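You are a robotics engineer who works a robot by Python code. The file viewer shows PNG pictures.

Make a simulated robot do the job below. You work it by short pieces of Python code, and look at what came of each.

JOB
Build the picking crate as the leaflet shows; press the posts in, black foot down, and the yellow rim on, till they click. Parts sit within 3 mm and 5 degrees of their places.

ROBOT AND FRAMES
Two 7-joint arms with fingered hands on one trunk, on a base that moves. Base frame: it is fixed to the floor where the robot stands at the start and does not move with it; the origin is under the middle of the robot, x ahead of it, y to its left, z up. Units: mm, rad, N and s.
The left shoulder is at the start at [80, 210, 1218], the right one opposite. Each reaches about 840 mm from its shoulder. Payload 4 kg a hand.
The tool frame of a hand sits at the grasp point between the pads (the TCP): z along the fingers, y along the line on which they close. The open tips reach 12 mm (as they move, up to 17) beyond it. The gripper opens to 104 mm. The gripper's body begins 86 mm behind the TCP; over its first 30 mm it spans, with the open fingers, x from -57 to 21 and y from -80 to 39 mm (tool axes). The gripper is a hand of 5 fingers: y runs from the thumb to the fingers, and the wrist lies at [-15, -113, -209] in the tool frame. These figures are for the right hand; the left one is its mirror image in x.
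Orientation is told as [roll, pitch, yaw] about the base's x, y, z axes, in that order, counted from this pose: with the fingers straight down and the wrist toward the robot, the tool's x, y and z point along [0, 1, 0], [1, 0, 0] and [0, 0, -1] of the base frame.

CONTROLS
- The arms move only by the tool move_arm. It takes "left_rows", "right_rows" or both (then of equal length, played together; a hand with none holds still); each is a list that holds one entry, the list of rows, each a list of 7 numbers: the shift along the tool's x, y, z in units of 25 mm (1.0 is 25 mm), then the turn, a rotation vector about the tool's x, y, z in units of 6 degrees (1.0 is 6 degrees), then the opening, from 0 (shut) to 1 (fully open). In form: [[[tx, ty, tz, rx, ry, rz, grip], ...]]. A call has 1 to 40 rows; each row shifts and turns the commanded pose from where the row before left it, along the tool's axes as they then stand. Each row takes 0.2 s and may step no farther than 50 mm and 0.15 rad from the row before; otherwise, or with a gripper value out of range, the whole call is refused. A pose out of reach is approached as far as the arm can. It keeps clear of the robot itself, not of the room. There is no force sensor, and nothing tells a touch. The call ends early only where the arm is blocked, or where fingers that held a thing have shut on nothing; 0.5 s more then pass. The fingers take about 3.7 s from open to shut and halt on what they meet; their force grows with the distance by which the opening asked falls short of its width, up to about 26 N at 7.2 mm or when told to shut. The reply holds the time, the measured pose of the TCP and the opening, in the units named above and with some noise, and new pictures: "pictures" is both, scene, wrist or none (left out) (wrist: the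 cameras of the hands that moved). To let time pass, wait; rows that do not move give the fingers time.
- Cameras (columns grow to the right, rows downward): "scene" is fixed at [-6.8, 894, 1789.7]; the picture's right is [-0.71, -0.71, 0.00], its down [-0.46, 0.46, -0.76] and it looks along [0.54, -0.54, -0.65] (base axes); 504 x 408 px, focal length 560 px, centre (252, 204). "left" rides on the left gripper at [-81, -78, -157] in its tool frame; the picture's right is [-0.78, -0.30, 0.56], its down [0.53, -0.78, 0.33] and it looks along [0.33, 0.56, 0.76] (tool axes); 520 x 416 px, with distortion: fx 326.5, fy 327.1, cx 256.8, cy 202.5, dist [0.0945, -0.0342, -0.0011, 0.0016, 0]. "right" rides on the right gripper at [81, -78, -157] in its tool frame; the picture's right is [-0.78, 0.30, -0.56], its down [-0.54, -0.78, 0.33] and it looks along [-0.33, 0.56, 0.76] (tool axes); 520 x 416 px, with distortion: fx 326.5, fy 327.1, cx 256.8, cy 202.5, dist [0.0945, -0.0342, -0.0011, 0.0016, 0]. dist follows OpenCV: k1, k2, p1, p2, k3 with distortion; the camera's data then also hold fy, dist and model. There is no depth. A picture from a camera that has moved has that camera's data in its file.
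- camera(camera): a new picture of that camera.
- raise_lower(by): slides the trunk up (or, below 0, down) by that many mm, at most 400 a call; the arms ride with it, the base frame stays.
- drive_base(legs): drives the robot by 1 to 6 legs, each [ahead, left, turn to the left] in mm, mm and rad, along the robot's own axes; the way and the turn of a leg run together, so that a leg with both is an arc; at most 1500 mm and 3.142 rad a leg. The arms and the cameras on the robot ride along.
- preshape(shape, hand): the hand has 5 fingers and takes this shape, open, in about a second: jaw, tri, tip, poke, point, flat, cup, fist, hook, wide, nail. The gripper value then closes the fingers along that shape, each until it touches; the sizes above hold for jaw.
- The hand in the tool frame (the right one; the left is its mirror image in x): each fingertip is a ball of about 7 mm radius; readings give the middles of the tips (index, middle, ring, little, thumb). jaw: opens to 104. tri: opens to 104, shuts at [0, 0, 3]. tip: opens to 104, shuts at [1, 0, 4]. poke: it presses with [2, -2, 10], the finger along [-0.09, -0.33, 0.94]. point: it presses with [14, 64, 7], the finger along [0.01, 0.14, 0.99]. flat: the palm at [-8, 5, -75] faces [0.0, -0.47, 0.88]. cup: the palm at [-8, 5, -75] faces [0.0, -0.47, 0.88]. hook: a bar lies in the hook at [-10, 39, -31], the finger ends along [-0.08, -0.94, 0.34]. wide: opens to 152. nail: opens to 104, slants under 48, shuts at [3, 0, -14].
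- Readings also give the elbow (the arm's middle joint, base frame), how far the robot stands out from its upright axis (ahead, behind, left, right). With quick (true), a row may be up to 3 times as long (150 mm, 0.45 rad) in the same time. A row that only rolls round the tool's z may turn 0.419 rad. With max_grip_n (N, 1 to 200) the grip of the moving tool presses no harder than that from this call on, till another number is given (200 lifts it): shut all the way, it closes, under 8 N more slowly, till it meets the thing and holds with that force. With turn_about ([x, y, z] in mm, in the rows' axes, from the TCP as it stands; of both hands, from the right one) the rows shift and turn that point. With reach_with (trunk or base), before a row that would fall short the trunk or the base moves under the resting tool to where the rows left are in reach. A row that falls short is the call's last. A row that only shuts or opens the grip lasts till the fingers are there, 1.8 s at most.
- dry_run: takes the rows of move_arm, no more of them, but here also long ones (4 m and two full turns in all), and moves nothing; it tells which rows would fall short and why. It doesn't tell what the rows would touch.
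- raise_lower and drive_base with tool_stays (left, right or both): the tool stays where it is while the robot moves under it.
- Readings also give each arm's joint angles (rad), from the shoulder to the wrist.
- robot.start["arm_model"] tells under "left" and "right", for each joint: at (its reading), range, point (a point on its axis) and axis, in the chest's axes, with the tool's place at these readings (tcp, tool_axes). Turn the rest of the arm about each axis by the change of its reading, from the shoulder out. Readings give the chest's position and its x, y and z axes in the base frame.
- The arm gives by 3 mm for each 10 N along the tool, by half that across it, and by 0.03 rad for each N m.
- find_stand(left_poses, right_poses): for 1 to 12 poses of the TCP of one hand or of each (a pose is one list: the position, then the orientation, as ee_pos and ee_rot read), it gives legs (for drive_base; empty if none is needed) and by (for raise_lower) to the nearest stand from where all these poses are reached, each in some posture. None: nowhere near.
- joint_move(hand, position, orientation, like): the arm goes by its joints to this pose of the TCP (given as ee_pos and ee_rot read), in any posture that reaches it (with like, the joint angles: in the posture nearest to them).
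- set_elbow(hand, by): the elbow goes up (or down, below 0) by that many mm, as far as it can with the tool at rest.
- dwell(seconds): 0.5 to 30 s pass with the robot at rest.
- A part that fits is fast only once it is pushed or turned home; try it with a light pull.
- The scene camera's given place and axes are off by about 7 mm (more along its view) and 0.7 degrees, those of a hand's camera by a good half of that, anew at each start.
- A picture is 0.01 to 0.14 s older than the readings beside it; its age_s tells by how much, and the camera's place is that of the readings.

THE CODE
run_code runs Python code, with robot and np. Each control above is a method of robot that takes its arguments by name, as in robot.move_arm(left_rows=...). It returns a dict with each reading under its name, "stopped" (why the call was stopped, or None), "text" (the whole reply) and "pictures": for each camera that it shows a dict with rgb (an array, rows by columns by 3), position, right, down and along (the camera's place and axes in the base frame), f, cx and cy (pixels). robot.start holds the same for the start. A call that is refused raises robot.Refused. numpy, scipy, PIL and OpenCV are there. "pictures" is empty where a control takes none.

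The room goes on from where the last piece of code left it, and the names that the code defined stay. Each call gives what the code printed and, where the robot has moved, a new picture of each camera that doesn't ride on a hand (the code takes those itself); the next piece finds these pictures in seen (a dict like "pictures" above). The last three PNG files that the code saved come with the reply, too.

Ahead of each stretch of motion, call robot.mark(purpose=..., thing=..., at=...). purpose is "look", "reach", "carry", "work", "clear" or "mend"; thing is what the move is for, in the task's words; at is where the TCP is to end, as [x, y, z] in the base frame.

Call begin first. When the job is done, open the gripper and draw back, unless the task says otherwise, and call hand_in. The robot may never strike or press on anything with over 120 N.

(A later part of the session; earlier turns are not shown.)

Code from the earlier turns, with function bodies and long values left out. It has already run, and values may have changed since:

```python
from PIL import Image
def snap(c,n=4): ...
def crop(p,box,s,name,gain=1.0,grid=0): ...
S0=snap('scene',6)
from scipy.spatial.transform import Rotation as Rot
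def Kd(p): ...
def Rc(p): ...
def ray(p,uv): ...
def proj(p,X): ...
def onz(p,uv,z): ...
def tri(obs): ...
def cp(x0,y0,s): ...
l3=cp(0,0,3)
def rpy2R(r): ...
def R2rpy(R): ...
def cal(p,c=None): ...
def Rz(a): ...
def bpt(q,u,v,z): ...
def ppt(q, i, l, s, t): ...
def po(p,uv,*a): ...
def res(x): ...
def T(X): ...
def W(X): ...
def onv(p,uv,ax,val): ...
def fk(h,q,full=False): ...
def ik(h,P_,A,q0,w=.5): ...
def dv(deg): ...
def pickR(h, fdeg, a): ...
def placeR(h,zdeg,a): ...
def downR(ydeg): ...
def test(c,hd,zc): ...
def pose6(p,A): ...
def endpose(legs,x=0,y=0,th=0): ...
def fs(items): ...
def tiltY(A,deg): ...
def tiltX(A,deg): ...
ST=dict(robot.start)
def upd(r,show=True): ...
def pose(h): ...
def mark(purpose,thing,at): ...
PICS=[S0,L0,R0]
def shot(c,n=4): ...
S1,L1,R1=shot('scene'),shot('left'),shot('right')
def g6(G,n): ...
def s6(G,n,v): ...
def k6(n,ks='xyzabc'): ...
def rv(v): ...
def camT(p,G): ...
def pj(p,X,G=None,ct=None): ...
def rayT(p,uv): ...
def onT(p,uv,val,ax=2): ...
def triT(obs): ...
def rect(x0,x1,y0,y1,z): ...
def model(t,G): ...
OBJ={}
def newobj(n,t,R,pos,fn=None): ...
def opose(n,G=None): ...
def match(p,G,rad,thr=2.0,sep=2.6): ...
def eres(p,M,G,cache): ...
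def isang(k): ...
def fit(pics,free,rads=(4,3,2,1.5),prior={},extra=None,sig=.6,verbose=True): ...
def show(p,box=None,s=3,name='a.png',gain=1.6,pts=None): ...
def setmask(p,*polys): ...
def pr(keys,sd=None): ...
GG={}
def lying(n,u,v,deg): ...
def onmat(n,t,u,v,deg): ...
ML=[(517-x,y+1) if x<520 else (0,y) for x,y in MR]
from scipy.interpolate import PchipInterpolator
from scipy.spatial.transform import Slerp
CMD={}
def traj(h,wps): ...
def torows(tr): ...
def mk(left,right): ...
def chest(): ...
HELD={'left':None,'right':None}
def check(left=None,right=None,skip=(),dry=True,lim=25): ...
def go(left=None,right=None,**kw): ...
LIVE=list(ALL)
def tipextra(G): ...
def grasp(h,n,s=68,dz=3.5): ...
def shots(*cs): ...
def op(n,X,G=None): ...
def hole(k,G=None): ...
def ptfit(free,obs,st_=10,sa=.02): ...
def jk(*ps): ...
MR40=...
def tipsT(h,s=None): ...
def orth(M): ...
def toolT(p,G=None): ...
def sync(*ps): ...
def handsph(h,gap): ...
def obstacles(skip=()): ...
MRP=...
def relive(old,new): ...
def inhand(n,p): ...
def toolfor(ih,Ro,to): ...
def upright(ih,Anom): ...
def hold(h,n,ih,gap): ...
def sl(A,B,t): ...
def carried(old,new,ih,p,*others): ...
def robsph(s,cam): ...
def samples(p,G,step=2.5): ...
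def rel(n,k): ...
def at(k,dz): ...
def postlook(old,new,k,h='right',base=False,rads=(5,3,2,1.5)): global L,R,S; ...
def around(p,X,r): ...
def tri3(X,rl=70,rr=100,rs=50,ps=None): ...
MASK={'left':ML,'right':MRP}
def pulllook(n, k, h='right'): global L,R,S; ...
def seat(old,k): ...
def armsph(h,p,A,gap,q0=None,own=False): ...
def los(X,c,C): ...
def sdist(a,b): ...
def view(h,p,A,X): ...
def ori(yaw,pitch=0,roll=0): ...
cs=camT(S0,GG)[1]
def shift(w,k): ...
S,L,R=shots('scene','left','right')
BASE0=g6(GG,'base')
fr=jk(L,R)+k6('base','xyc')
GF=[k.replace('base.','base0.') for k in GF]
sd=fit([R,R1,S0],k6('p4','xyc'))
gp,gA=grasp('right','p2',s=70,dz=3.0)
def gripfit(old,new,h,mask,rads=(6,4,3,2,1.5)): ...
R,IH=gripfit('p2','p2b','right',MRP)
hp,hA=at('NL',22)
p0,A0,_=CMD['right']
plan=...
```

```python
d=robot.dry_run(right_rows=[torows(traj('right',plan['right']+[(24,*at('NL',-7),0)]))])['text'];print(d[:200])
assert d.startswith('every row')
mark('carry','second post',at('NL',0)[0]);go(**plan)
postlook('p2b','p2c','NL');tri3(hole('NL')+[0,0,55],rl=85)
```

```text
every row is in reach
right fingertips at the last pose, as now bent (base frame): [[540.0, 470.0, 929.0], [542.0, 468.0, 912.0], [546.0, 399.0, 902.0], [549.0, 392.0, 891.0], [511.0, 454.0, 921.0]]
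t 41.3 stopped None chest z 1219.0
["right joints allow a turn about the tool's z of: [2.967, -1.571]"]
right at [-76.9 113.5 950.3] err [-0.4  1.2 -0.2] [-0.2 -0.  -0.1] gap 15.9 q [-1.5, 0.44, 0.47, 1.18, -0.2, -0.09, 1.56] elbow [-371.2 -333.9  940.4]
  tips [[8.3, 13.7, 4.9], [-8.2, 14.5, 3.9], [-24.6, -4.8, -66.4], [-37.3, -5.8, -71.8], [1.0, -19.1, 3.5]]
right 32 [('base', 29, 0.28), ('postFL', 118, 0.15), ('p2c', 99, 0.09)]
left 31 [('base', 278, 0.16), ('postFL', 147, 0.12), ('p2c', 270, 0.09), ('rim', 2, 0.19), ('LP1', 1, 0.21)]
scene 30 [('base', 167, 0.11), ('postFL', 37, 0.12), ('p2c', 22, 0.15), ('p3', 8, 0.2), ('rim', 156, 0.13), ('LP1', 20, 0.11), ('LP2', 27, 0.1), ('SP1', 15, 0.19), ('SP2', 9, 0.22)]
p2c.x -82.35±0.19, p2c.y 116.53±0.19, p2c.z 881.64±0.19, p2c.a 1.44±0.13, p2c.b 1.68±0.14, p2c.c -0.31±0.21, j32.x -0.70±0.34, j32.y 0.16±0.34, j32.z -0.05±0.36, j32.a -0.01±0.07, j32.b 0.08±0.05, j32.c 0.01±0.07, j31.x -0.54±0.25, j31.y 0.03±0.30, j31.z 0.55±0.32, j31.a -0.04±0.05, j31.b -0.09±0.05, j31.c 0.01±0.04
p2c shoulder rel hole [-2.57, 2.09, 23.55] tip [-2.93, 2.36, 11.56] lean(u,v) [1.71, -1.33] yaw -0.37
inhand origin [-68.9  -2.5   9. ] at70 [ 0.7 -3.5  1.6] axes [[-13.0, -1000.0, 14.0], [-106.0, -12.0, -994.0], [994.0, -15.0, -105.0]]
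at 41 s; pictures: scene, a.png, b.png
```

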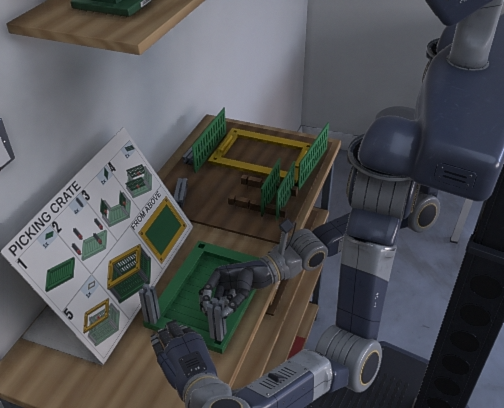

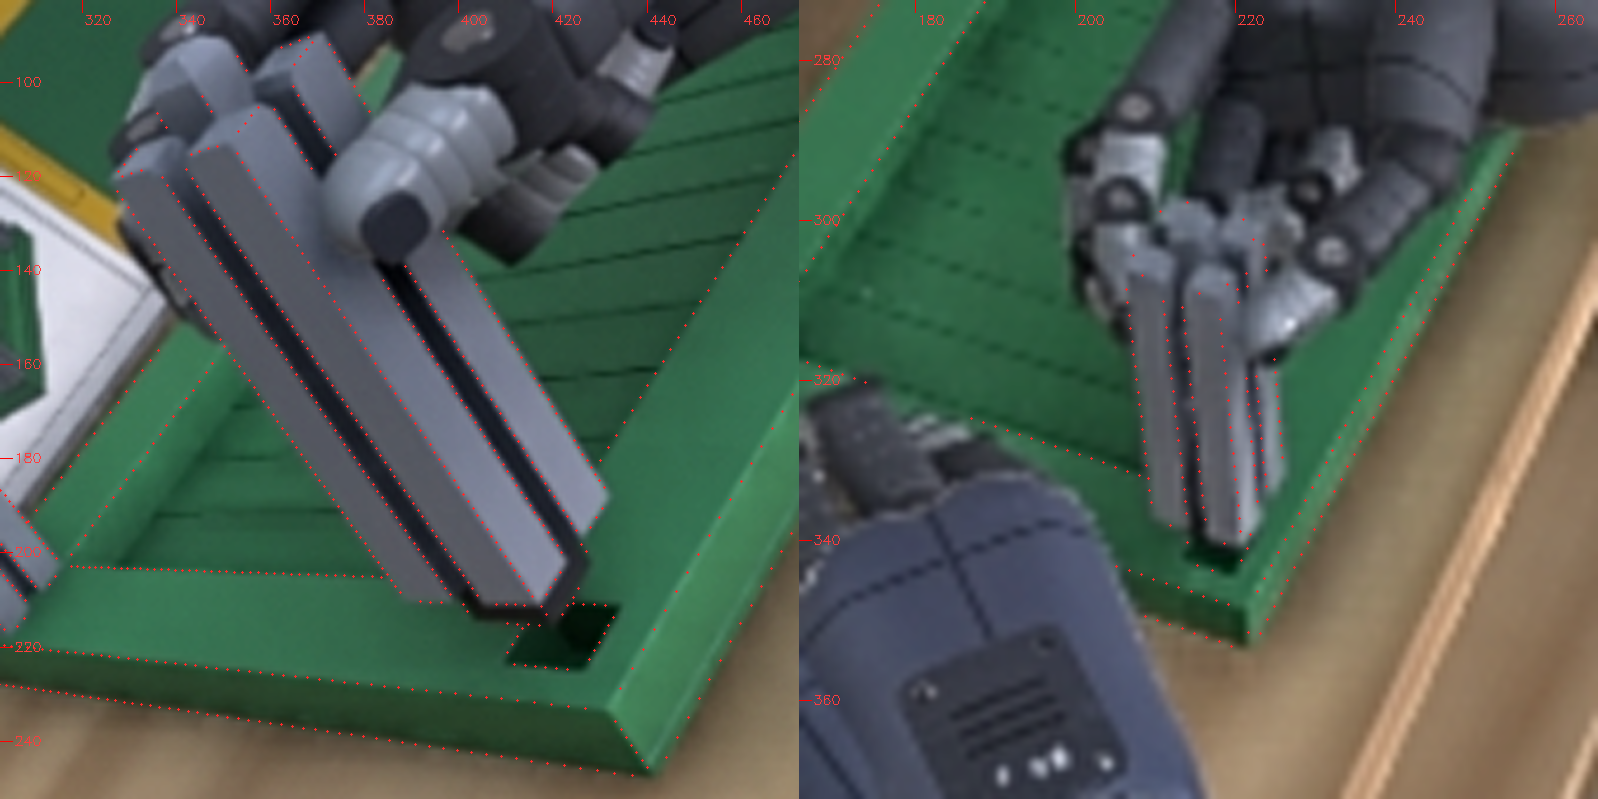

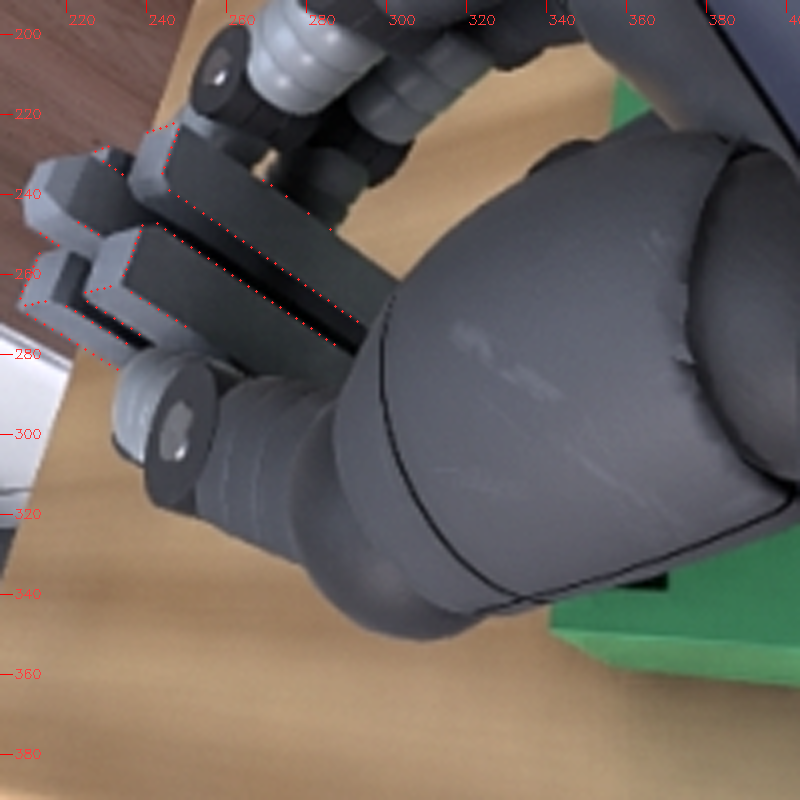

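```python
IH=inhand('p2c',R);sync(R);Ro=upright(IH,placeR('right',90,5));hold('right','p2c',IH,19)
plan=dict(right=[(2,*at('NL',16),0),(4,*at('NL',10),0),(7,*at('NL',-1),0)])
check(**plan,skip=['p2c'],dry=False)
mark('work','second post',at('NL',0)[0]);go(**plan)
postlook('p2c','p2d','NL');dz=(opose('p2d')[1]-hole('NL'))[2]
if dz<2.5:
    p0,A0,_=CMD['right'];PZ=p0+[0,0,1]
    go(right=[(3,PZ-[0,0,7],A0,0)],max_grip_n=22);IH=inhand('p2d',R)
    postlook('p2d','p2e','NL')
tri3(hole('NL')+[0,0,45],rl=85)
```

```text
inhand origin [-68.9  -2.5   9. ] at70 [ 0.7 -3.5  1.6] axes [[-13.0, -1000.0, 14.0], [-106.0, -12.0, -994.0], [994.0, -15.0, -105.0]]
sync right [-0.3  0.9  0.4] [-0.1  0.1 -0.1]
right ikerr 0.0 reach 492 q [-1.5  0.4  0.4  1.1 -0.2 -0.   1.6] elbow [-368.1 -338.2  939.5] {'table*': (-1.4, 'held', 7), 'base*': (-15.0, 'held', 7), 'base': (17.0, 'finger', 7)}
arms (69, 'finger', 'held', 0)
t 43.2 stopped None chest z 1219.0
["right joints allow a turn about the tool's z of: [2.967, -1.396]"]
right at [-76.5 113.4 926.5] err [-0.2  0.6 -0. ] [ 0.2  0.  -0. ] gap 15.8 q [-1.48, 0.43, 0.46, 1.1, -0.21, -0.01, 1.54] elbow [-372.2 -339.5  940.1]
  tips [[8.3, 13.7, 4.9], [-8.2, 14.5, 3.9], [-24.6, -4.8, -66.4], [-37.3, -5.8, -71.8], [1.0, -19.1, 3.5]]
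right 35 [('base', 33, 0.34), ('postFL', 175, 0.13), ('p2d', 101, 0.07)]
left 34 [('base', 235, 0.15), ('postFL', 146, 0.1), ('p2d', 239, 0.09), ('p3', 19, 0.14), ('rim', 10, 0.28), ('LP1', 5, 0.19)]
scene 33 [('base', 167, 0.12), ('postFL', 36, 0.11), ('p2d', 19, 0.15), ('p3', 8, 0.2), ('rim', 154, 0.14), ('LP1', 20, 0.12), ('LP2', 27, 0.11), ('SP1', 14, 0.19), ('SP2', 9, 0.22)]
p2d.x -79.90±0.20, p2d.y 114.15±0.20, p2d.z 858.35±0.19, p2d.a -0.41±0.13, p2d.b 0.21±0.13, p2d.c 0.12±0.22, j35.x 0.29±0.32, j35.y -0.78±0.33, j35.z 0.49±0.36, j35.a 0.01±0.07, j35.b 0.06±0.05, j35.c -0.06±0.07, j34.x -0.65±0.24, j34.y -0.07±0.27, j34.z 0.24±0.32, j34.a -0.08±0.04, j34.b -0.15±0.05, j34.c 0.01±0.04
p2d shoulder rel hole [-0.12, -0.3, 0.27] tip [-0.13, -0.3, -11.73] lean(u,v) [0.02, 0.0] yaw 0.03
inhand origin [-68.6  -2.7   8.5] at70 [ 1.1 -3.5  1.6] axes [[-11.0, -1000.0, 10.0], [-98.0, -9.0, -995.0], [995.0, -12.0, -98.0]]
t 44.0 stopped None chest z 1216.8
["right joints allow a turn about the tool's z of: [2.793, -1.396]"]
right at [-76.8 113.1 926. ] err [-0.6  0.3  5.5] [ 0.7 -0.4 -0.1] gap 13.2 q [-1.48, 0.43, 0.46, 1.09, -0.2, 0.01, 1.54] elbow [-372.2 -339.5  940.1]
  tips [[8.3, 13.7, 4.9], [-9.1, 14.3, 4.1], [-24.6, -4.8, -66.4], [-37.3, -5.8, -71.8], [0.8, -18.2, 3.1]]
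inhand origin [-68.6  -2.7   8.5] at70 [ 1.1 -3.5  1.6] axes [[-11.0, -1000.0, 10.0], [-98.0, -9.0, -995.0], [995.0, -12.0, -98.0]]
right 38 [('base', 33, 0.36), ('postFL', 176, 0.15), ('p2e', 102, 0.07)]
left 37 [('base', 238, 0.15), ('postFL', 146, 0.12), ('p2e', 235, 0.09), ('p3', 20, 0.18), ('rim', 8, 0.22), ('LP1', 5, 0.19)]
scene 36 [('base', 164, 0.12), ('postFL', 36, 0.11), ('p2e', 22, 0.24), ('p3', 8, 0.2), ('rim', 156, 0.13), ('LP1', 20, 0.11), ('LP2', 27, 0.11), ('SP1', 14, 0.16), ('SP2', 9, 0.21)]
p2e.x -80.09±0.20, p2e.y 114.23±0.21, p2e.z 858.13±0.19, p2e.a -0.35±0.13, p2e.b 0.29±0.13, p2e.c -0.04±0.22, j38.x -0.39±0.32, j38.y 0.17±0.33, j38.z 0.35±0.36, j38.a 0.01±0.07, j38.b 0.05±0.05, j38.c 0.02±0.07, j37.x -1.02±0.23, j37.y 0.24±0.27, j37.z -0.56±0.32, j37.a -0.02±0.04, j37.b -0.06±0.05, j37.c -0.09±0.04
p2e shoulder rel hole [-0.31, -0.21, 0.04] tip [-0.33, -0.2, -11.96] lean(u,v) [0.09, -0.06] yaw 0.08
inhand origin [-68.3  -2.7   8.4] at70 [ 1.4 -3.2  2. ] axes [[-7.0, -1000.0, 11.0], [-92.0, -10.0, -996.0], [996.0, -8.0, -92.0]]
at 44 s; pictures: scene, a.png, b.png
```

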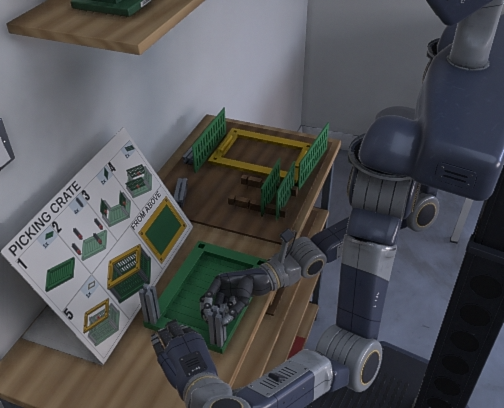

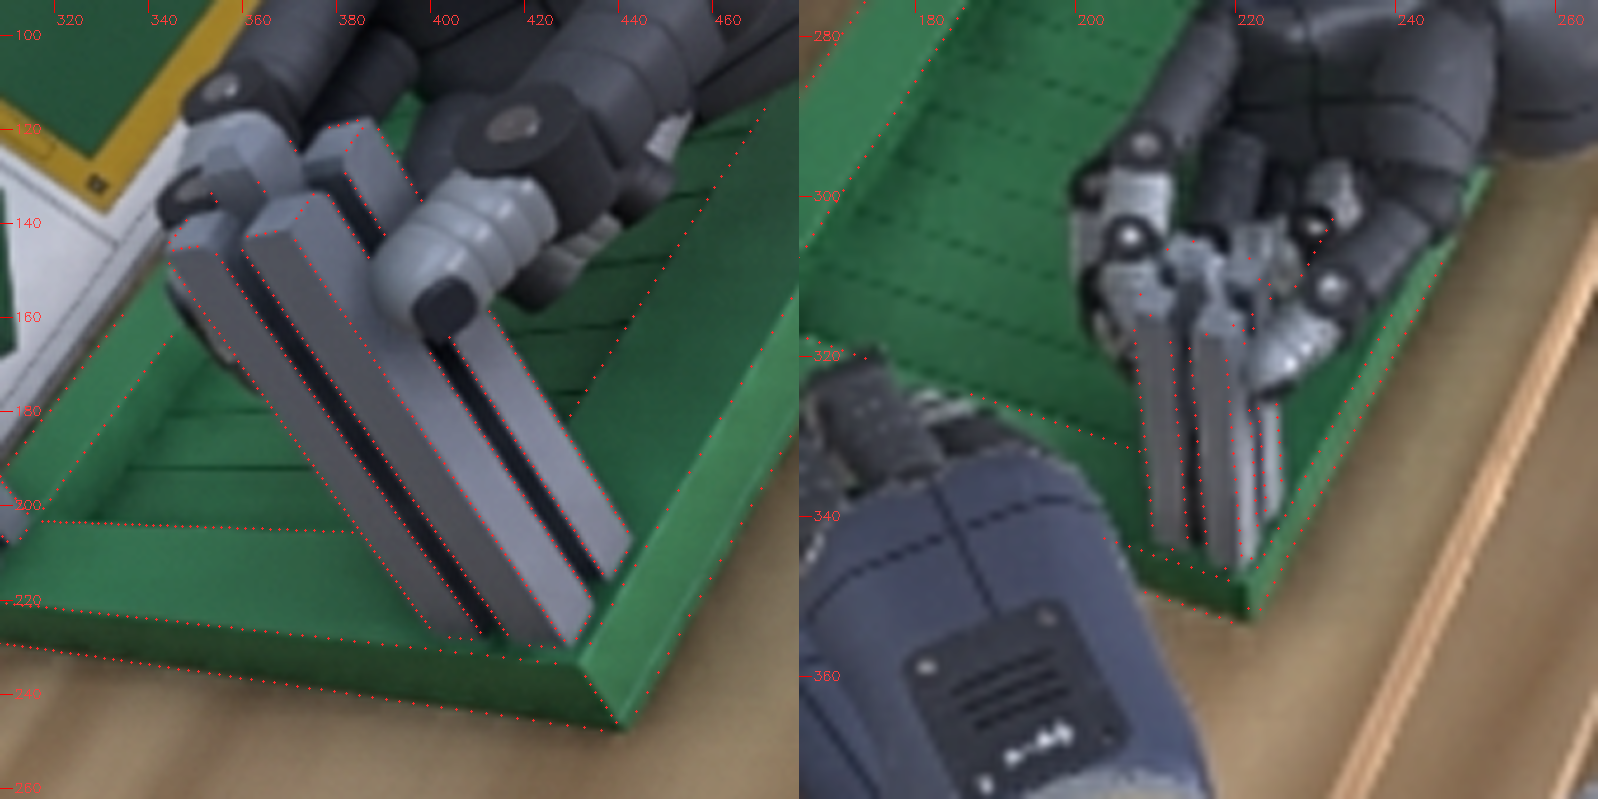

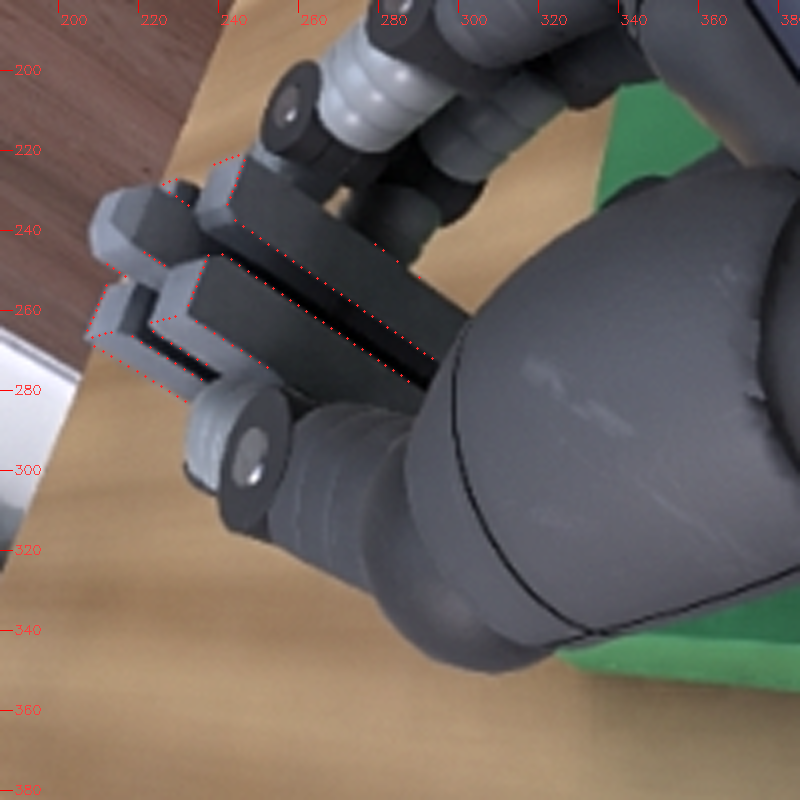

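```python
Lp=L;IH=inhand('p2e',R)
go(right=[(2,PZ+[0,0,2.5],A0,0)],max_grip_n=12)
pulllook('p2e','NL')
# how good is the fit with fewer cameras?
sv=dict(GG)
for ps in([PICS[32]],[PICS[32],PICS[30]]):
    s6(GG,'p2c',g6(sv,'p2c')*[1,1,1,0,0,0]+[2,-1.5,0,0,0,0]);fit(ps,k6('p2c')+jk(*ps),verbose=False);rel('p2c','NL');GG.update(sv)
```

```text
inhand origin [-68.3  -2.7   8.4] at70 [ 1.4 -3.2  2. ] axes [[-7.0, -1000.0, 11.0], [-92.0, -10.0, -996.0], [996.0, -8.0, -92.0]]
t 45.0 stopped None chest z 1217.7
["right joints allow a turn about the tool's z of: [2.967, -1.396]"]
right at [-76.8 111.5 928.8] err [-0.6 -1.2 -1.2] [ 0.   0.2 -0.1] gap 13.9 q [-1.47, 0.43, 0.44, 1.12, -0.2, -0.03, 1.54] elbow [-369.7 -342.   938.8]
  tips [[8.3, 13.7, 4.9], [-9.1, 14.3, 4.1], [-24.6, -4.8, -66.4], [-37.3, -5.8, -71.8], [0.2, -19.5, 2.7]]
right 41 [('tb', 34, 0.33), ('tp', 101, 0.1)]
left 40 [('tb', 239, 0.16), ('tp', 232, 0.09), ('p3', 16, 0.18), ('rim', 8, 0.36), ('LP1', 5, 0.19)]
scene 39 [('tb', 167, 0.12), ('tp', 18, 0.33), ('p3', 8, 0.21), ('rim', 154, 0.13), ('LP1', 20, 0.11), ('LP2', 27, 0.11), ('SP1', 14, 0.15), ('SP2', 9, 0.22)]
tp.x -79.41±0.28, tp.y 112.17±0.29, tp.z 858.07±0.27, tp.a 0.89±0.14, tp.b -0.46±0.13, tp.c 0.22±0.22, tb.x -4.04±0.26, tb.y -2.45±0.24, tb.z 857.70±0.30, tb.a 0.19±0.08, tb.b -0.04±0.07, tb.c 0.11±0.06, j41.x -0.89±0.40, j41.y 0.14±0.49, j41.z -0.55±0.41, j41.a -0.02±0.08, j41.b 0.08±0.06, j41.c 0.05±0.08
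base corner moved [ 0.7 -2.1 -0.1] post rel corner [-0.3 -0.2  0. ]
p2c shoulder rel hole [-1.66, 3.17, 23.02] tip [-1.95, 3.5, 11.02] lean(u,v) [1.38, -1.57] yaw -0.31
p2c shoulder rel hole [-2.39, 2.13, 23.46] tip [-2.72, 2.42, 11.47] lean(u,v) [1.56, -1.42] yaw -0.42
at 45 s; pictures: scene
```

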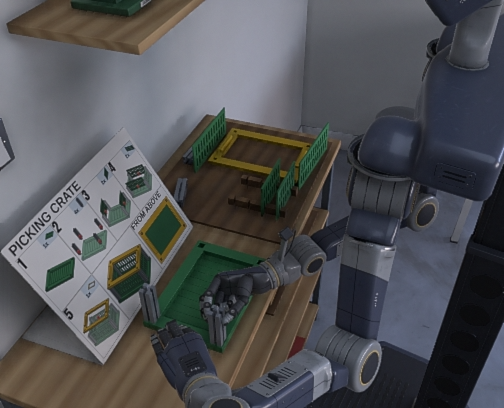

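```python
def pulllook(n,k,h='right'):
    global S,L,R
    S,L,R=shots('scene','left','right');own=R if h=='right' else L
    t,A=toolT(own);newobj('tp','post',A@IH[0],t+A@IH[1]);b0=g6(GG,'base');h0=hole(k)
    for q in(S,L,R): q['objs']=['tp' if o==n else o for o in LIVE]
    setmask(L,MASK['left']);setmask(R,MASK['right'])
    fr=k6('tp')+k6('base')+jk(L,R);sd=fit([R,L,S],fr,rads=(5,4,3,2,1.5));pr(fr,sd)
    print('base corner moved',hole(k)-h0,'post rel corner',opose('tp')[1]-hole(k));rel('tp',k);s6(GG,'base',b0)
pulllook('p2e','NL')
a=crop(PICS[33],(190,320,240,360),16,'a.png',1.6);b=crop(S,(190,320,240,360),16,'a.png',1.6)
c=crop(PICS[34],(385,190,460,250),32/3,'a.png',1.6);d=crop(L,(385,190,460,250),32/3,'a.png',1.6)
Image.fromarray(np.vstack([np.hstack([a,b]),np.hstack([c,d])])).save('a.png')
```

```text
right 44 [('base', 34, 0.29), ('postFL', 102, 0.44), ('tp', 106, 0.09)]
left 43 [('base', 240, 0.17), ('postFL', 145, 0.12), ('tp', 223, 0.16), ('p3', 18, 0.27), ('p4', 1, 1.12), ('rim', 9, 0.23), ('LP1', 5, 0.16)]
scene 42 [('base', 171, 0.13), ('postFL', 35, 0.13), ('tp', 18, 0.35), ('p3', 8, 0.21), ('p4', 5, 0.22), ('rim', 153, 0.13), ('LP1', 20, 0.11), ('LP2', 27, 0.11), ('SP1', 15, 0.18), ('SP2', 9, 0.22)]
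tp.x -77.22±0.29, tp.y 110.98±0.37, tp.z 857.25±0.38, tp.a 0.82±0.15, tp.b -0.54±0.15, tp.c 0.21±0.24, base.x -4.61±0.24, base.y -1.16±0.30, base.z 859.15±0.38, base.a 0.14±0.08, base.b 0.15±0.09, base.c 0.09±0.07, j43.x -0.35±0.33, j43.y 0.77±0.36, j43.z 0.54±0.50, j43.a 0.04±0.05, j43.b -0.09±0.06, j43.c 0.07±0.05, j44.x 0.11±0.40, j44.y -1.76±0.42, j44.z -0.59±0.45, j44.a -0.05±0.08, j44.b 0.10±0.06, j44.c -0.18±0.07
base corner moved [ 0.2 -0.8  1.5] post rel corner [ 2.4 -2.6 -2.4]
tp shoulder rel hole [2.41, -2.64, -2.37] tip [2.45, -2.66, -14.37] lean(u,v) [-0.18, 0.07] yaw 0.07
at 45 s; pictures: a.png
```

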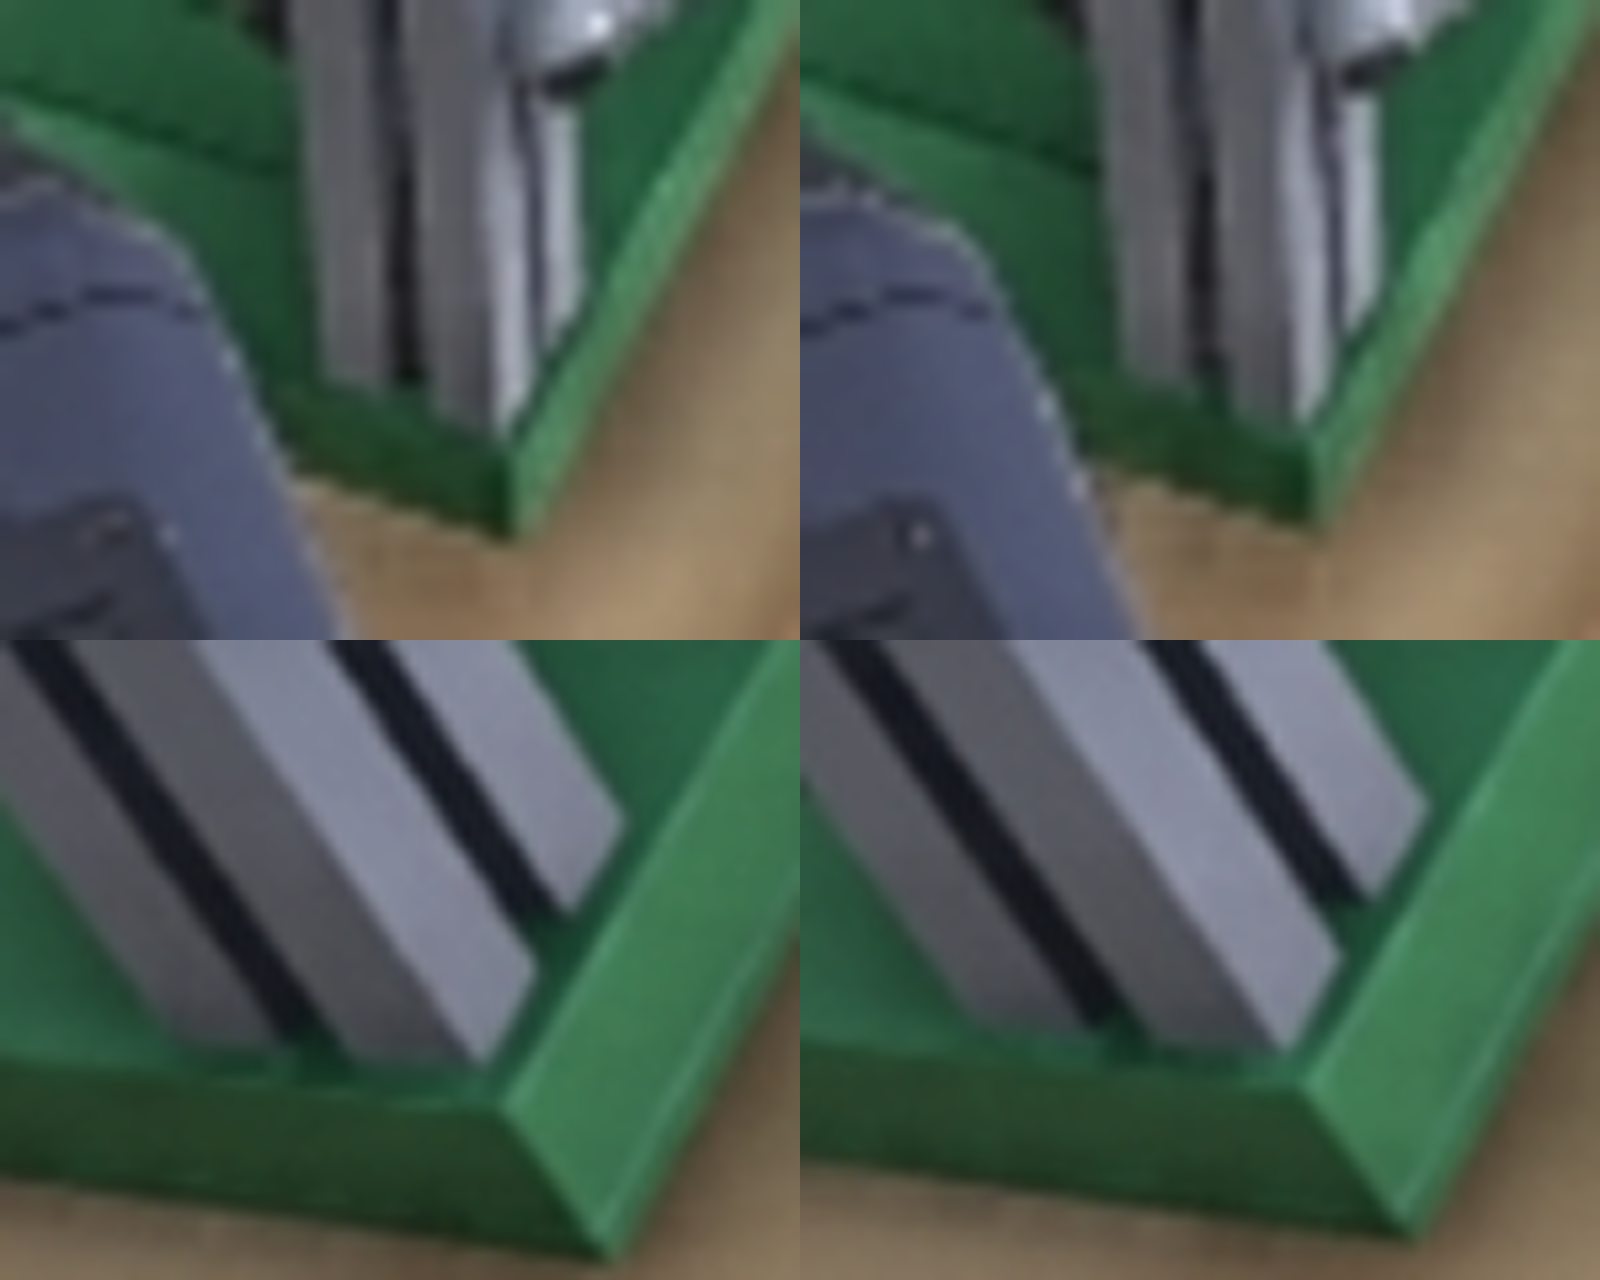

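```python
seat('p2e','NL');b0=g6(GG,'base');h0=hole('NL')
for q in(S,L,R): q['objs']=list(LIVE)
for q in(L,R): s6(GG,'j%d'%q['id'],np.zeros(6))
GG['base.z']+=1;GG['base.a']=.005
fr=k6('base')+jk(L,R);sd=fit([R,L,S],fr,rads=(3,3,2,2,1.5));pr(fr,sd);print('corner moved',hole('NL')-h0);inhand('postNL',R);s6(GG,'base',b0)
HELD['right']=None
gp,gA=grasp('left','p3',s=70,dz=3.0);print(gp)
Sl,q,e=armsph('left',hole('FR')+[0,0,92],placeR('left',0,5),20);print(q,e,Sl[-5])
X=hole('FR')+np.array([[0,0,0],[0,0,25],[0,0,45],[0,0,110]]);print('scene',los(X,cs,Sl))
Sl3,q,e=armsph('left',gp,gA,30);print(q,e)
Sl4,q,e=armsph('left',[220,-478,925],tiltY(downR(0),-20),30);print(q,e)
for p,y,pi in [((-60,-480,1040),45,0),((-40,-470,1020),70,10),((0,-450,1020),90,10),((-100,-500,1040),45,20),((-120,-520,1040),30,30),((-40,-540,1030),60,20)]:
    A=ori(y,pi);Sr,q,e=armsph('right',p,A,40);uv,c=view('right',p,A,X)
    print(p,y,pi,'e',round(e),q,'uv',uv[[0,-1]].round().tolist(),'d',round(np.linalg.norm(c-X[0])),'own',los(X,c,Sl),'arms',round(sdist(Sl,Sr)),round(sdist(Sl3,Sr)),round(sdist(Sl4,Sr)))
```

```text
right 44 [('base', 34, 0.2), ('postFL', 103, 0.25), ('postNL', 54, 0.57)]
left 43 [('base', 239, 0.17), ('postFL', 146, 0.11), ('postNL', 235, 0.09), ('p3', 18, 0.13), ('p4', 1, 1.15), ('rim', 8, 0.31), ('LP1', 5, 0.23)]
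scene 42 [('base', 166, 0.12), ('postFL', 36, 0.12), ('postNL', 20, 0.15), ('p3', 8, 0.21), ('p4', 5, 0.22), ('rim', 153, 0.13), ('LP1', 20, 0.11), ('LP2', 27, 0.11), ('SP1', 15, 0.18), ('SP2', 9, 0.22)]
base.x -4.63±0.21, base.y -1.03±0.28, base.z 859.29±0.34, base.a 0.15±0.06, base.b 0.05±0.06, base.c 0.12±0.05, j43.x -0.22±0.30, j43.y 1.53±0.35, j43.z 1.19±0.49, j43.a 0.05±0.05, j43.b -0.06±0.06, j43.c -0.03±0.05, j44.x 1.34±0.29, j44.y -1.49±0.43, j44.z -1.46±0.42, j44.a -0.05±0.07, j44.b 0.05±0.06, j44.c -0.06±0.07
corner moved [ 0.1 -0.7  1.6]
inhand origin [-66.6  -5.1  12.9] at70 [ 3.  -6.3  5.3] axes [[16.0, 1000.0, -8.0], [109.0, 6.0, 994.0], [994.0, -17.0, -109.0]]
[ 215.9 -295.2  864.3]
[ 1.2 -0.6 -1.2  1.6  1.   0.9  0.1] 0.12622406280727838 [-435.  -176.1  976.3   62. ]
scene [ 1.1 -7.7 -6.  14.5]
[ 1.9 -1.1 -1.6  1.3 -1.6 -0.7  0.7] 86.89211947612927
[-0.4  1.2 -0.8  0.4  0.4 -0.9  1.1] 0.13878580276978647
(-60, -480, 1040) 45 0 e 12 [-1.9 -1.2  2.   2.   1.5 -1.4 -0.3] uv [[165.0, 10.0], [198.0, -68.0]] d 552 own [34.4 20.3  7.6 14.5] arms 189 70 70
(-40, -470, 1020) 70 10 e 17 [-1.9 -1.2  1.8  1.8  1.9 -1.3 -0.9] uv [[232.0, 103.0], [275.0, 50.0]] d 567 own [44.  26.6 16.3 14.5] arms 173 56 48
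(0, -450, 1020) 90 10 e 73 [-1.9 -1.2  1.8  1.8 -1.1  1.3  1.9] uv [[269.0, 148.0], [317.0, 104.0]] d 554 own [44.7 26.9 17.2 14.5] arms 170 29 3
(-100, -500, 1040) 45 20 e 0 [-1.5 -0.9  1.9  2.1  1.7 -1.4 -0.6] uv [[135.0, 89.0], [167.0, 30.0]] d 605 own [39.8 26.  14.7 14.5] arms 201 99 126
(-120, -520, 1040) 30 30 e 0 [-1.  -0.6  1.7  2.3  1.6 -1.3 -0.7] uv [[33.0, 87.0], [64.0, 19.0]] d 609 own [23.  25.9 15.6 14.5] arms 224 105 164
(-40, -540, 1030) 60 20 e 0 [-1.7 -1.2  1.9  1.7 -1.1  1.3  2.1] uv [[162.0, 92.0], [196.0, 37.0]] d 624 own [45.3 26.9 17.3 14.5] arms 244 129 101
at 45 s; pictures: none, as the robot has not moved
```

```python
RW=([-100,-470,1020],placeR('right',85,35))
LA=CMD['left'][1]
plan=dict(right=[(1,PZ,A0,0),(2,PZ,A0,.38),(4,PZ+[-2,-35,12],A0,.4),(9,[-110,-130,1005],sl(A0,RW[1],.35),.4),(18,*RW,.4)],
 left=[(5,None,None,None),(9,[-60,190,1050],sl(LA,gA,.2),.85),(15,[45,-60,1060],sl(LA,gA,.58),.6),(21,[180,-275,985],sl(LA,gA,.92),.42),(25,gp+[0,0,45],gA,.38)])
check(**plan)
pA=placeR('left',0,5);pp=hole('FR')+[-8,0,70]
ext=[(28,gp,gA,.38),(31,gp+[-15,5,110],sl(gA,pA,.14),0),(37,pp+[10,-40,110],sl(gA,pA,.6),0),(39,pp+[0,0,30],pA,0),(40,pp-[0,0,7],pA,0)]
def longrows(h,wps):
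    out=[];p,A,g=CMD[h]
    for w in wps:
        p2=p if w[1] is None else np.array(w[1],float);A2=A if w[2] is None else w[2]
        out.append([float(x) for x in np.r_[A.T@(p2-p)/25,np.degrees(Rot.from_matrix(A.T@A2).as_rotvec())/6,.4]]);p,A=p2,A2
    return out
def longdry(left=None,right=None):
    kw={h+'_rows':longrows(h,w) for h,w in(('left',left),('right',right)) if w};n=max(map(len,kw.values()))
    print(robot.dry_run(**{k:[v+[[0,0,0,0,0,0,.4]]*(n-len(v))] for k,v in kw.items()})['text'])
longdry(left=plan['left']+ext,right=plan['right'][2:])
```

```text
left ikerr 0.0 reach 546 q [-0.1  1.2 -1.1  0.7  0.3 -1.5  1.3] elbow [ -61.1  -91.3 1098.6] {}
right ikerr 0.0 reach 491 q [-1.2 -0.7  1.7  2.1  1.6 -1.3  0.3] elbow [-488.3 -601.9  980.8] {'base': (17.9, 'finger', 2), 'postNL': (-8.3, 'thumb', 1)}
arms (83, 'finger', 'finger', 2)
Traceback (most recent call last):
  File "code38", line 6, in <module>
    check(**plan)
    ~~~~~^^^^^^^^
AssertionError: (13, np.float64(53.082654218586526), np.float64(0.07703051670069269))
at 45 s; pictures: none, as the robot has not moved
```

```python
plan['left']=[(5,None,None,None),(9,[-60,190,1050],sl(LA,gA,.2),.85),(16,[45,-60,1060],sl(LA,gA,.58),.6),(23,[180,-275,985],sl(LA,gA,.92),.42),(27,gp+[0,0,45],gA,.38)]
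check(**plan)
longdry(left=plan['left']+ext,right=plan['right'][2:])
```

```text
left ikerr 0.0 reach 546 q [-0.1  1.2 -1.1  0.7  0.3 -1.5  1.3] elbow [ -59.   -89.6 1102.4] {}
right ikerr 0.0 reach 491 q [-1.2 -0.7  1.7  2.1  1.6 -1.3  0.3] elbow [-487.4 -600.5  979.5] {'base': (17.9, 'finger', 2), 'postNL': (-8.3, 'thumb', 1)}
arms (83, 'finger', 'finger', 2)
Traceback (most recent call last):
  File "code39", line 3, in <module>
    check(**plan)
    ~~~~~^^^^^^^^
AssertionError: (7, np.float64(50.127142616052474), np.float64(0.035990075957592495))
at 45 s; pictures: none, as the robot has not moved
```

```python
_mk=mk
def mk(left,right):
    trs=_mk(left,right)
    for it in range(4):
        s_=np.max([np.maximum(np.linalg.norm(np.diff(t[0],axis=0),axis=1)/48.5,np.array([Rot.from_matrix(a.T@b).magnitude() for a,b in zip(t[1],t[1][1:])])/.147) for t in trs.values()],0)
        if s_.max()<=1.01: break
        bad=np.where(s_>1)[0];i0=bad[0];i1=bad[-1]+1
        c=np.r_[0,np.cumsum(np.maximum(1,s_[i0:i1]))];n=len(s_)
        tt=np.r_[np.arange(i0),np.interp(np.linspace(0,c[-1],int(np.ceil(c[-1]))+1),c,np.arange(i0,i1+1)),np.arange(i1+1,n+1)]
        k=np.arange(n+1);trs={h:(PchipInterpolator(k,t[0])(tt),Slerp(k,Rot.from_matrix(t[1]))(tt).as_matrix(),np.interp(tt,k,t[2])) for h,t in trs.items()}
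    return trs
check(**plan)
longdry(left=plan['left']+ext,right=plan['right'][2:])
```

```text
left ikerr 0.0 reach 546 q [-0.1  1.2 -1.1  0.7  0.3 -1.5  1.3] elbow [ -59.1  -89.6 1102.4] {}
right ikerr 0.0 reach 491 q [-1.2 -0.7  1.7  2.1  1.6 -1.3  0.3] elbow [-487.1 -600.1  979.1] {'base': (17.9, 'finger', 2), 'postNL': (-8.3, 'thumb', 1)}
arms (83, 'finger', 'finger', 2)
every row is in reach
left fingertips at the last pose, as now bent (base frame): [[1001.0, 228.0, 905.0], [990.0, 241.0, 906.0], [980.0, 254.0, 911.0], [969.0, 261.0, 931.0], [911.0, 153.0, 907.0]]
right fingertips at the last pose, as now bent (base frame): [[743.0, -75.0, 1023.0], [746.0, -86.0, 1009.0], [748.0, -155.0, 1036.0], [751.0, -166.0, 1029.0], [713.0, -92.0, 1017.0]]
Traceback (most recent call last):
  File "code40", line 14, in <module>
    longdry(left=plan['left']+ext,right=plan['right'][2:])
    ^^^^^^^
NameError: name 'longdry' is not defined
at 45 s; pictures: scene
```

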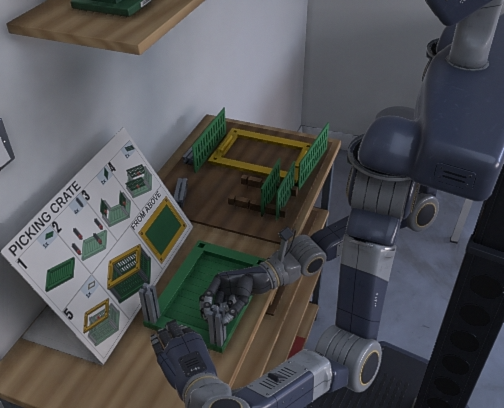

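```python
pA=placeR('left',0,5);pp=hole('FR')+[-8,0,70]
ext=[(28,gp,gA,.38),(31,gp+[-15,5,110],sl(gA,pA,.14),0),(37,pp+[10,-40,110],sl(gA,pA,.6),0),(39,pp+[0,0,30],pA,0),(40,pp-[0,0,7],pA,0)]
def longrows(h,wps):
    out=[];p,A,g=CMD[h]
    for w in wps:
        p2=p if w[1] is None else np.array(w[1],float);A2=A if w[2] is None else w[2]
        out.append([float(x) for x in np.r_[A.T@(p2-p)/25,np.degrees(Rot.from_matrix(A.T@A2).as_rotvec())/6,.4]]);p,A=p2,A2
    return out
def longdry(left=None,right=None):
    kw={h+'_rows':longrows(h,w) for h,w in(('left',left),('right',right)) if w};n=max(map(len,kw.values()))
    print(robot.dry_run(**{k:[v+[[0,0,0,0,0,0,.4]]*(n-len(v))] for k,v in kw.items()})['text'])
longdry(left=plan['left']+ext,right=plan['right'][2:])
```

```text
left hand would fall short: row 10 (row 10: joint 7 at its end (1 is at the shoulder); short by 32.0 mm and 0.0 rad; the last pose is in reach with the trunk moved by -50.0 mm; with reach_with the robot looks for a place from which the rows are in reach)
left fingertips at the last pose, as now bent (base frame): [[725.0, 355.0, 926.0], [724.0, 356.0, 909.0], [718.0, 355.0, 893.0], [701.0, 344.0, 879.0], [768.0, 247.0, 920.0]]
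right fingertips at the last pose, as now bent (base frame): [[743.0, -75.0, 1023.0], [746.0, -86.0, 1009.0], [748.0, -155.0, 1036.0], [751.0, -166.0, 1029.0], [714.0, -92.0, 1017.0]]
at 45 s; pictures: scene
```

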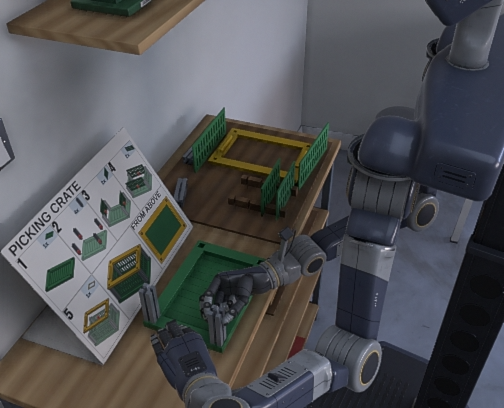

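```python
def simq(h,wps,tb=None,hd=None,q0=None):
    Rb,t0=chest();tb=t0 if tb is None else np.array(tb,float);Rb=Rb if hd is None else Rz(np.radians(hd))
    q=np.array(ST[h+'_joint angles']) if q0 is None else np.array(q0);tr=traj(h,wps);ks=[w[0] for w in wps];out=[]
    for i,(p,A,g) in enumerate(zip(*tr)):
        q,e=ik(h,(p-tb)@Rb,Rb.T@A,q,w=2.)
        if i in ks: out.append((i,q.round(2).tolist(),round(e,1),(Rb@fk(h,q,1)[2][3]+tb).round().tolist()))
    return out
ext=[(30,gp,gA,.38),(34,gp+[-15,5,110],sl(gA,pA,.14),0),(42,pp+[10,-40,110],sl(gA,pA,.6),0),(48,pp+[0,0,30],pA,0),(52,pp-[0,0,7],pA,0)]
print(chest()[1])
for tb in(None,chest()[1]-[0,0,70],chest()[1]-[0,80,0],chest()[1]-[0,80,50]):
    print(tb);[print('  ',x) for x in simq('left',plan['left']+ext,tb)[-5:]]
```

```text
[-435.3 -226.3 1217.7]
None
   (30, [-0.17, 1.15, -1.12, 0.65, 0.32, -1.37, 1.3], np.float64(0.0), [-67.0, -95.0, 1088.0])
   (34, [-0.01, 1.18, -1.11, 1.09, 0.24, -1.64, 1.52], np.float64(0.0), [-56.0, -54.0, 1097.0])
   (42, [0.49, 0.55, -1.34, 2.08, -0.68, -1.87, 2.0], np.float64(0.0), [-192.0, 40.0, 960.0])
   (48, [1.33, 0.06, -2.06, 1.68, -1.44, -1.54, 3.0], np.float64(1.1), [-336.0, 1.0, 919.0])
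   (52, [1.86, 0.03, -2.57, 1.62, -1.43, -1.5, 3.0], np.float64(16.5), [-345.0, -6.0, 918.0])
[-435.3 -226.3 1147.7]
   (30, [-0.08, 1.41, -1.54, 0.76, 0.78, -1.43, 1.39], np.float64(0.0), [-37.0, -77.0, 1099.0])
   (34, [0.05, 1.56, -1.49, 1.11, 0.75, -1.61, 1.67], np.float64(0.0), [-30.0, -36.0, 1144.0])
   (42, [0.44, 1.78, -1.77, 2.13, 0.65, -2.01, 3.0], np.float64(1.7), [-57.0, 74.0, 1214.0])
   (48, [0.65, 0.25, -1.52, 1.86, -1.28, -1.75, 2.81], np.float64(0.0), [-275.0, 23.0, 857.0])
   (52, [0.92, 0.08, -1.68, 1.77, -1.42, -1.57, 2.9], np.float64(0.1), [-325.0, 2.0, 849.0])
[-435.3 -306.3 1217.7]
   (30, [0.11, 1.05, -1.15, 0.94, 0.28, -1.42, 1.23], np.float64(0.0), [-73.0, -100.0, 1062.0])
   (34, [0.23, 1.1, -1.11, 1.32, 0.21, -1.65, 1.42], np.float64(0.0), [-70.0, -68.0, 1073.0])
   (42, [1.03, 0.48, -1.57, 2.24, -0.6, -1.65, 1.89], np.float64(0.0), [-258.0, 9.0, 952.0])
   (48, [1.87, 0.27, -2.48, 1.84, -1.31, -1.43, 3.0], np.float64(5.9), [-357.0, -19.0, 933.0])
   (52, [1.87, 0.25, -2.48, 1.77, -1.29, -1.43, 3.0], np.float64(21.1), [-356.0, -24.0, 931.0])
[-435.3 -306.3 1167.7]
   (30, [0.18, 1.29, -1.45, 1.02, 0.61, -1.45, 1.34], np.float64(0.0), [-44.0, -80.0, 1081.0])
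   (34, [0.3, 1.41, -1.38, 1.34, 0.6, -1.64, 1.59], np.float64(0.0), [-42.0, -44.0, 1118.0])
   (42, [0.85, 1.33, -1.66, 2.29, 0.11, -1.97, 2.53], np.float64(0.0), [-123.0, 95.0, 1097.0])
   (48, [1.28, 0.5, -2.1, 1.97, -1.09, -1.72, 2.98], np.float64(0.0), [-283.0, 35.0, 909.0])
   (52, [1.87, 0.28, -2.48, 1.86, -1.32, -1.43, 3.0], np.float64(0.5), [-357.0, -17.0, 883.0])
at 45 s; pictures: none, as the robot has not moved
```

```python
RW=([-175,-270,955],placeR('right',88,15))
plan['right']=[(1,PZ,A0,0),(2,PZ,A0,.38),(4,PZ+[-2,-35,12],A0,.4),(15,*RW,.4)]
pA=placeR('left',-90,5);pp=hole('NR')+[0,8,70]
ext=[(30,gp,gA,.38),(34,gp+[-15,5,110],sl(gA,pA,.14),0),(42,pp+[90,-50,110],sl(gA,pA,.6),0),(48,pp+[0,0,30],pA,0),(52,pp-[0,0,7],pA,0)]
[print('  ',x) for x in simq('left',plan['left']+ext)[-5:]]
check(**plan)
longdry(left=plan['left']+ext,right=plan['right'][2:])
for a_ in(25,30,35):
    AT=a_;g4,A4=grasp('right','p4',s=72,dz=5);_,q,e=armsph('right',g4,A4,30,np.array([-.5,.9,.6,.9,-.7,-1,0]));print(a_,q,e)
    Sr,q,e=armsph('right',hole('FR')+[0,-4,72],placeR('right',90,a_),30,q);print('   ',q,e,Sr[0],Sr[-5])
AT=5
```

```text
(30, [-0.17, 1.15, -1.12, 0.65, 0.32, -1.37, 1.3], np.float64(0.0), [-67.0, -95.0, 1088.0])
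   (34, [0.07, 1.18, -1.04, 1.11, 0.41, -1.54, 1.28], np.float64(0.0), [-56.0, -33.0, 1095.0])
   (42, [1.14, 0.39, -1.0, 2.26, 0.78, -1.48, 0.92], np.float64(0.0), [-289.0, 65.0, 936.0])
   (48, [1.3, -0.32, -0.28, 1.89, 1.41, -1.81, -0.06], np.float64(0.0), [-380.0, -132.0, 939.0])
   (52, [1.12, -0.31, -0.14, 1.77, 1.43, -1.75, -0.18], np.float64(0.0), [-394.0, -121.0, 938.0])
left ikerr 0.0 reach 546 q [-0.1  1.2 -1.1  0.7  0.3 -1.5  1.3] elbow [ -59.   -89.6 1102.4] {}
right ikerr 0.0 reach 491 q [-1.4 -1.   0.5  2.2  0.4  0.1  1.5] elbow [-476.3 -697.4 1077.4] {'base': (17.9, 'finger', 2), 'postNL': (-8.3, 'thumb', 1)}
arms (83, 'finger', 'finger', 2)
every row is in reach
left fingertips at the last pose, as now bent (base frame): [[1001.0, 228.0, 905.0], [990.0, 241.0, 905.0], [980.0, 254.0, 911.0], [969.0, 261.0, 931.0], [911.0, 153.0, 906.0]]
right fingertips at the last pose, as now bent (base frame): [[597.0, 79.0, 961.0], [599.0, 74.0, 944.0], [607.0, 0.0, 946.0], [608.0, -8.0, 936.0], [568.0, 63.0, 953.0]]
every row is in reach
left fingertips at the last pose, as now bent (base frame): [[665.0, 273.0, 926.0], [665.0, 273.0, 909.0], [664.0, 279.0, 893.0], [654.0, 296.0, 879.0], [556.0, 229.0, 920.0]]
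right fingertips at the last pose, as now bent (base frame): [[597.0, 79.0, 961.0], [599.0, 74.0, 944.0], [606.0, 0.0, 946.0], [608.0, -8.0, 936.0], [567.0, 63.0, 953.0]]
25 [-0.5  1.   0.5  0.6 -0.9 -1.   0.1] 0.03254295576068234
    [-0.9  0.4  0.5  1.4  0.7 -0.8  0.3] 0.06236066009682194 [ -43.2 -315.2 1004.8   62. ] [-329.1 -375.1  932.1   62. ]
30 [-0.5  1.   0.4  0.5 -1.  -1.   0.2] 0.04451613581732273
    [-0.9  0.4  0.5  1.5  0.6 -0.9  0.4] 0.057562258960858696 [ -43.2 -307.9 1021.6   62. ] [-323.  -375.4  933.4   62. ]
35 [-0.5  1.1  0.3  0.4 -1.1 -1.   0.3] 0.061743972064234896
    [-0.9  0.4  0.4  1.5  0.5 -0.9  0.5] 0.054546144695276515 [ -43.2 -299.2 1037.7   62. ] [-316.1 -374.2  935.3   62. ]
at 45 s; pictures: scene
```

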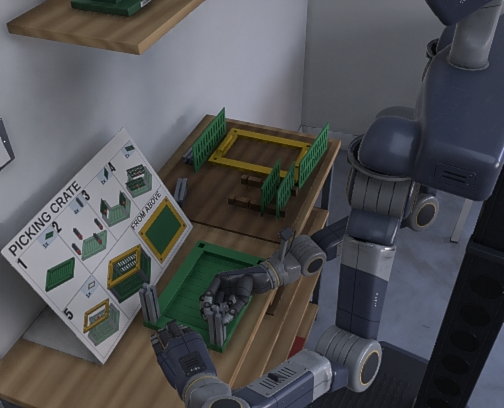

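```python
mark('clear','second post',plan['right'][2][1]);go(right=plan['right'][:3])
mark('reach','third post',gp);upd(robot.preshape(shape='tri',hand='left'),False)
go(right=shift(plan['right'],4),left=shift(plan['left'],4))
mir=lambda M:[(517-x,y+1) if x<520 else (0,y) for x,y in M]
ML40,MLP=mir(MR40),mir(MRP)
S,L,R=shots('scene','left','right');setmask(L,ML40);setmask(R,MR40)
fr=jk(L,R)+k6('base','xyc');sd=fit([S,L,R],fr,rads=(6,4,3,2,1.5));pr(fr,sd);sync(L,R)
show(L,name='a.png',pts=tipsT('left'));show(R,name='b.png');
```

```text
t 47.3 stopped None chest z 1217.8
["right joints allow a turn about the tool's z of: [3.491, -2.094]"]
right at [-78.2  77.1 938.7] err [-0.  -0.6 -0.8] [ 0.1 -0.  -0. ] gap 41.3 q [-1.38, 0.31, 0.32, 1.28, -0.13, -0.09, 1.55] elbow [-366.3 -377.2  927.3]
  tips [[8.4, 27.4, 3.7], [-7.8, 27.5, 3.9], [-25.0, -7.3, -55.4], [-35.6, -9.1, -62.3], [-0.2, -29.1, 3.2]]
t 54.0 stopped None chest z 1218.1
["left joints allow a turn about the tool's z of: [1.92, -0.524]", "right joints allow a turn about the tool's z of: [1.745, -2.269]"]
left at [ 212.2 -296.4  908. ] err [-3.7 -1.2 -1.3] [ 0.1 -0.1 -0.4] gap 38.8 q [-0.16, 1.13, -0.91, 0.78, 0.16, -1.51, 1.2] elbow [ -71.6  -98.1 1078. ]
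  tips [[-8.9, 26.9, 4.4], [9.3, 27.3, 3.8], [24.9, -6.6, -55.1], [35.8, -8.2, -62.0], [0.2, -26.9, 2.6]]
right at [-175.5 -270.4  953.2] err [-0.5 -0.4 -1.8] [ 0.1 -0.2  0.2] gap 41.3 q [-1.4, -1.03, 0.44, 2.18, 0.37, 0.14, 1.44] elbow [-480.1 -700.4 1079.1]
  tips [[8.4, 27.4, 3.7], [-7.8, 27.5, 3.9], [-25.0, -7.3, -55.4], [-35.6, -9.1, -62.3], [-0.2, -29.1, 3.2]]
scene 45 [('base', 231, 0.15), ('postFL', 37, 0.12), ('postNL', 19, 0.18), ('p3', 8, 0.19), ('p4', 1, 0.48), ('rim', 62, 0.13), ('LP1', 5, 0.29), ('LP2', 12, 0.24), ('SP1', 1, 0.21)]
left 46 [('p3', 175, 0.07), ('p4', 48, 0.09), ('LP1', 50, 0.77)]
right 47 [('base', 336, 0.13), ('postFL', 56, 0.16), ('postNL', 63, 0.14), ('p3', 116, 0.1), ('SP1', 109, 0.07), ('SP2', 105, 0.05)]
j46.x -0.46±0.24, j46.y -0.96±0.24, j46.z -0.49±0.29, j46.a 0.08±0.07, j46.b 0.05±0.07, j46.c -0.10±0.04, j47.x -0.08±0.28, j47.y -0.42±0.24, j47.z 0.18±0.21, j47.a -0.01±0.02, j47.b 0.11±0.02, j47.c 0.13±0.03, base.x -5.19±0.12, base.y -0.35±0.12, base.c 0.10±0.05
sync left [-2.8 -2.2 -1.8] [ 0.1  0.  -0.4]
sync right [-0.1 -2.1 -0.1] [ 0.1 -0.   0.2]
at 54 s; pictures: scene, a.png, b.png
```

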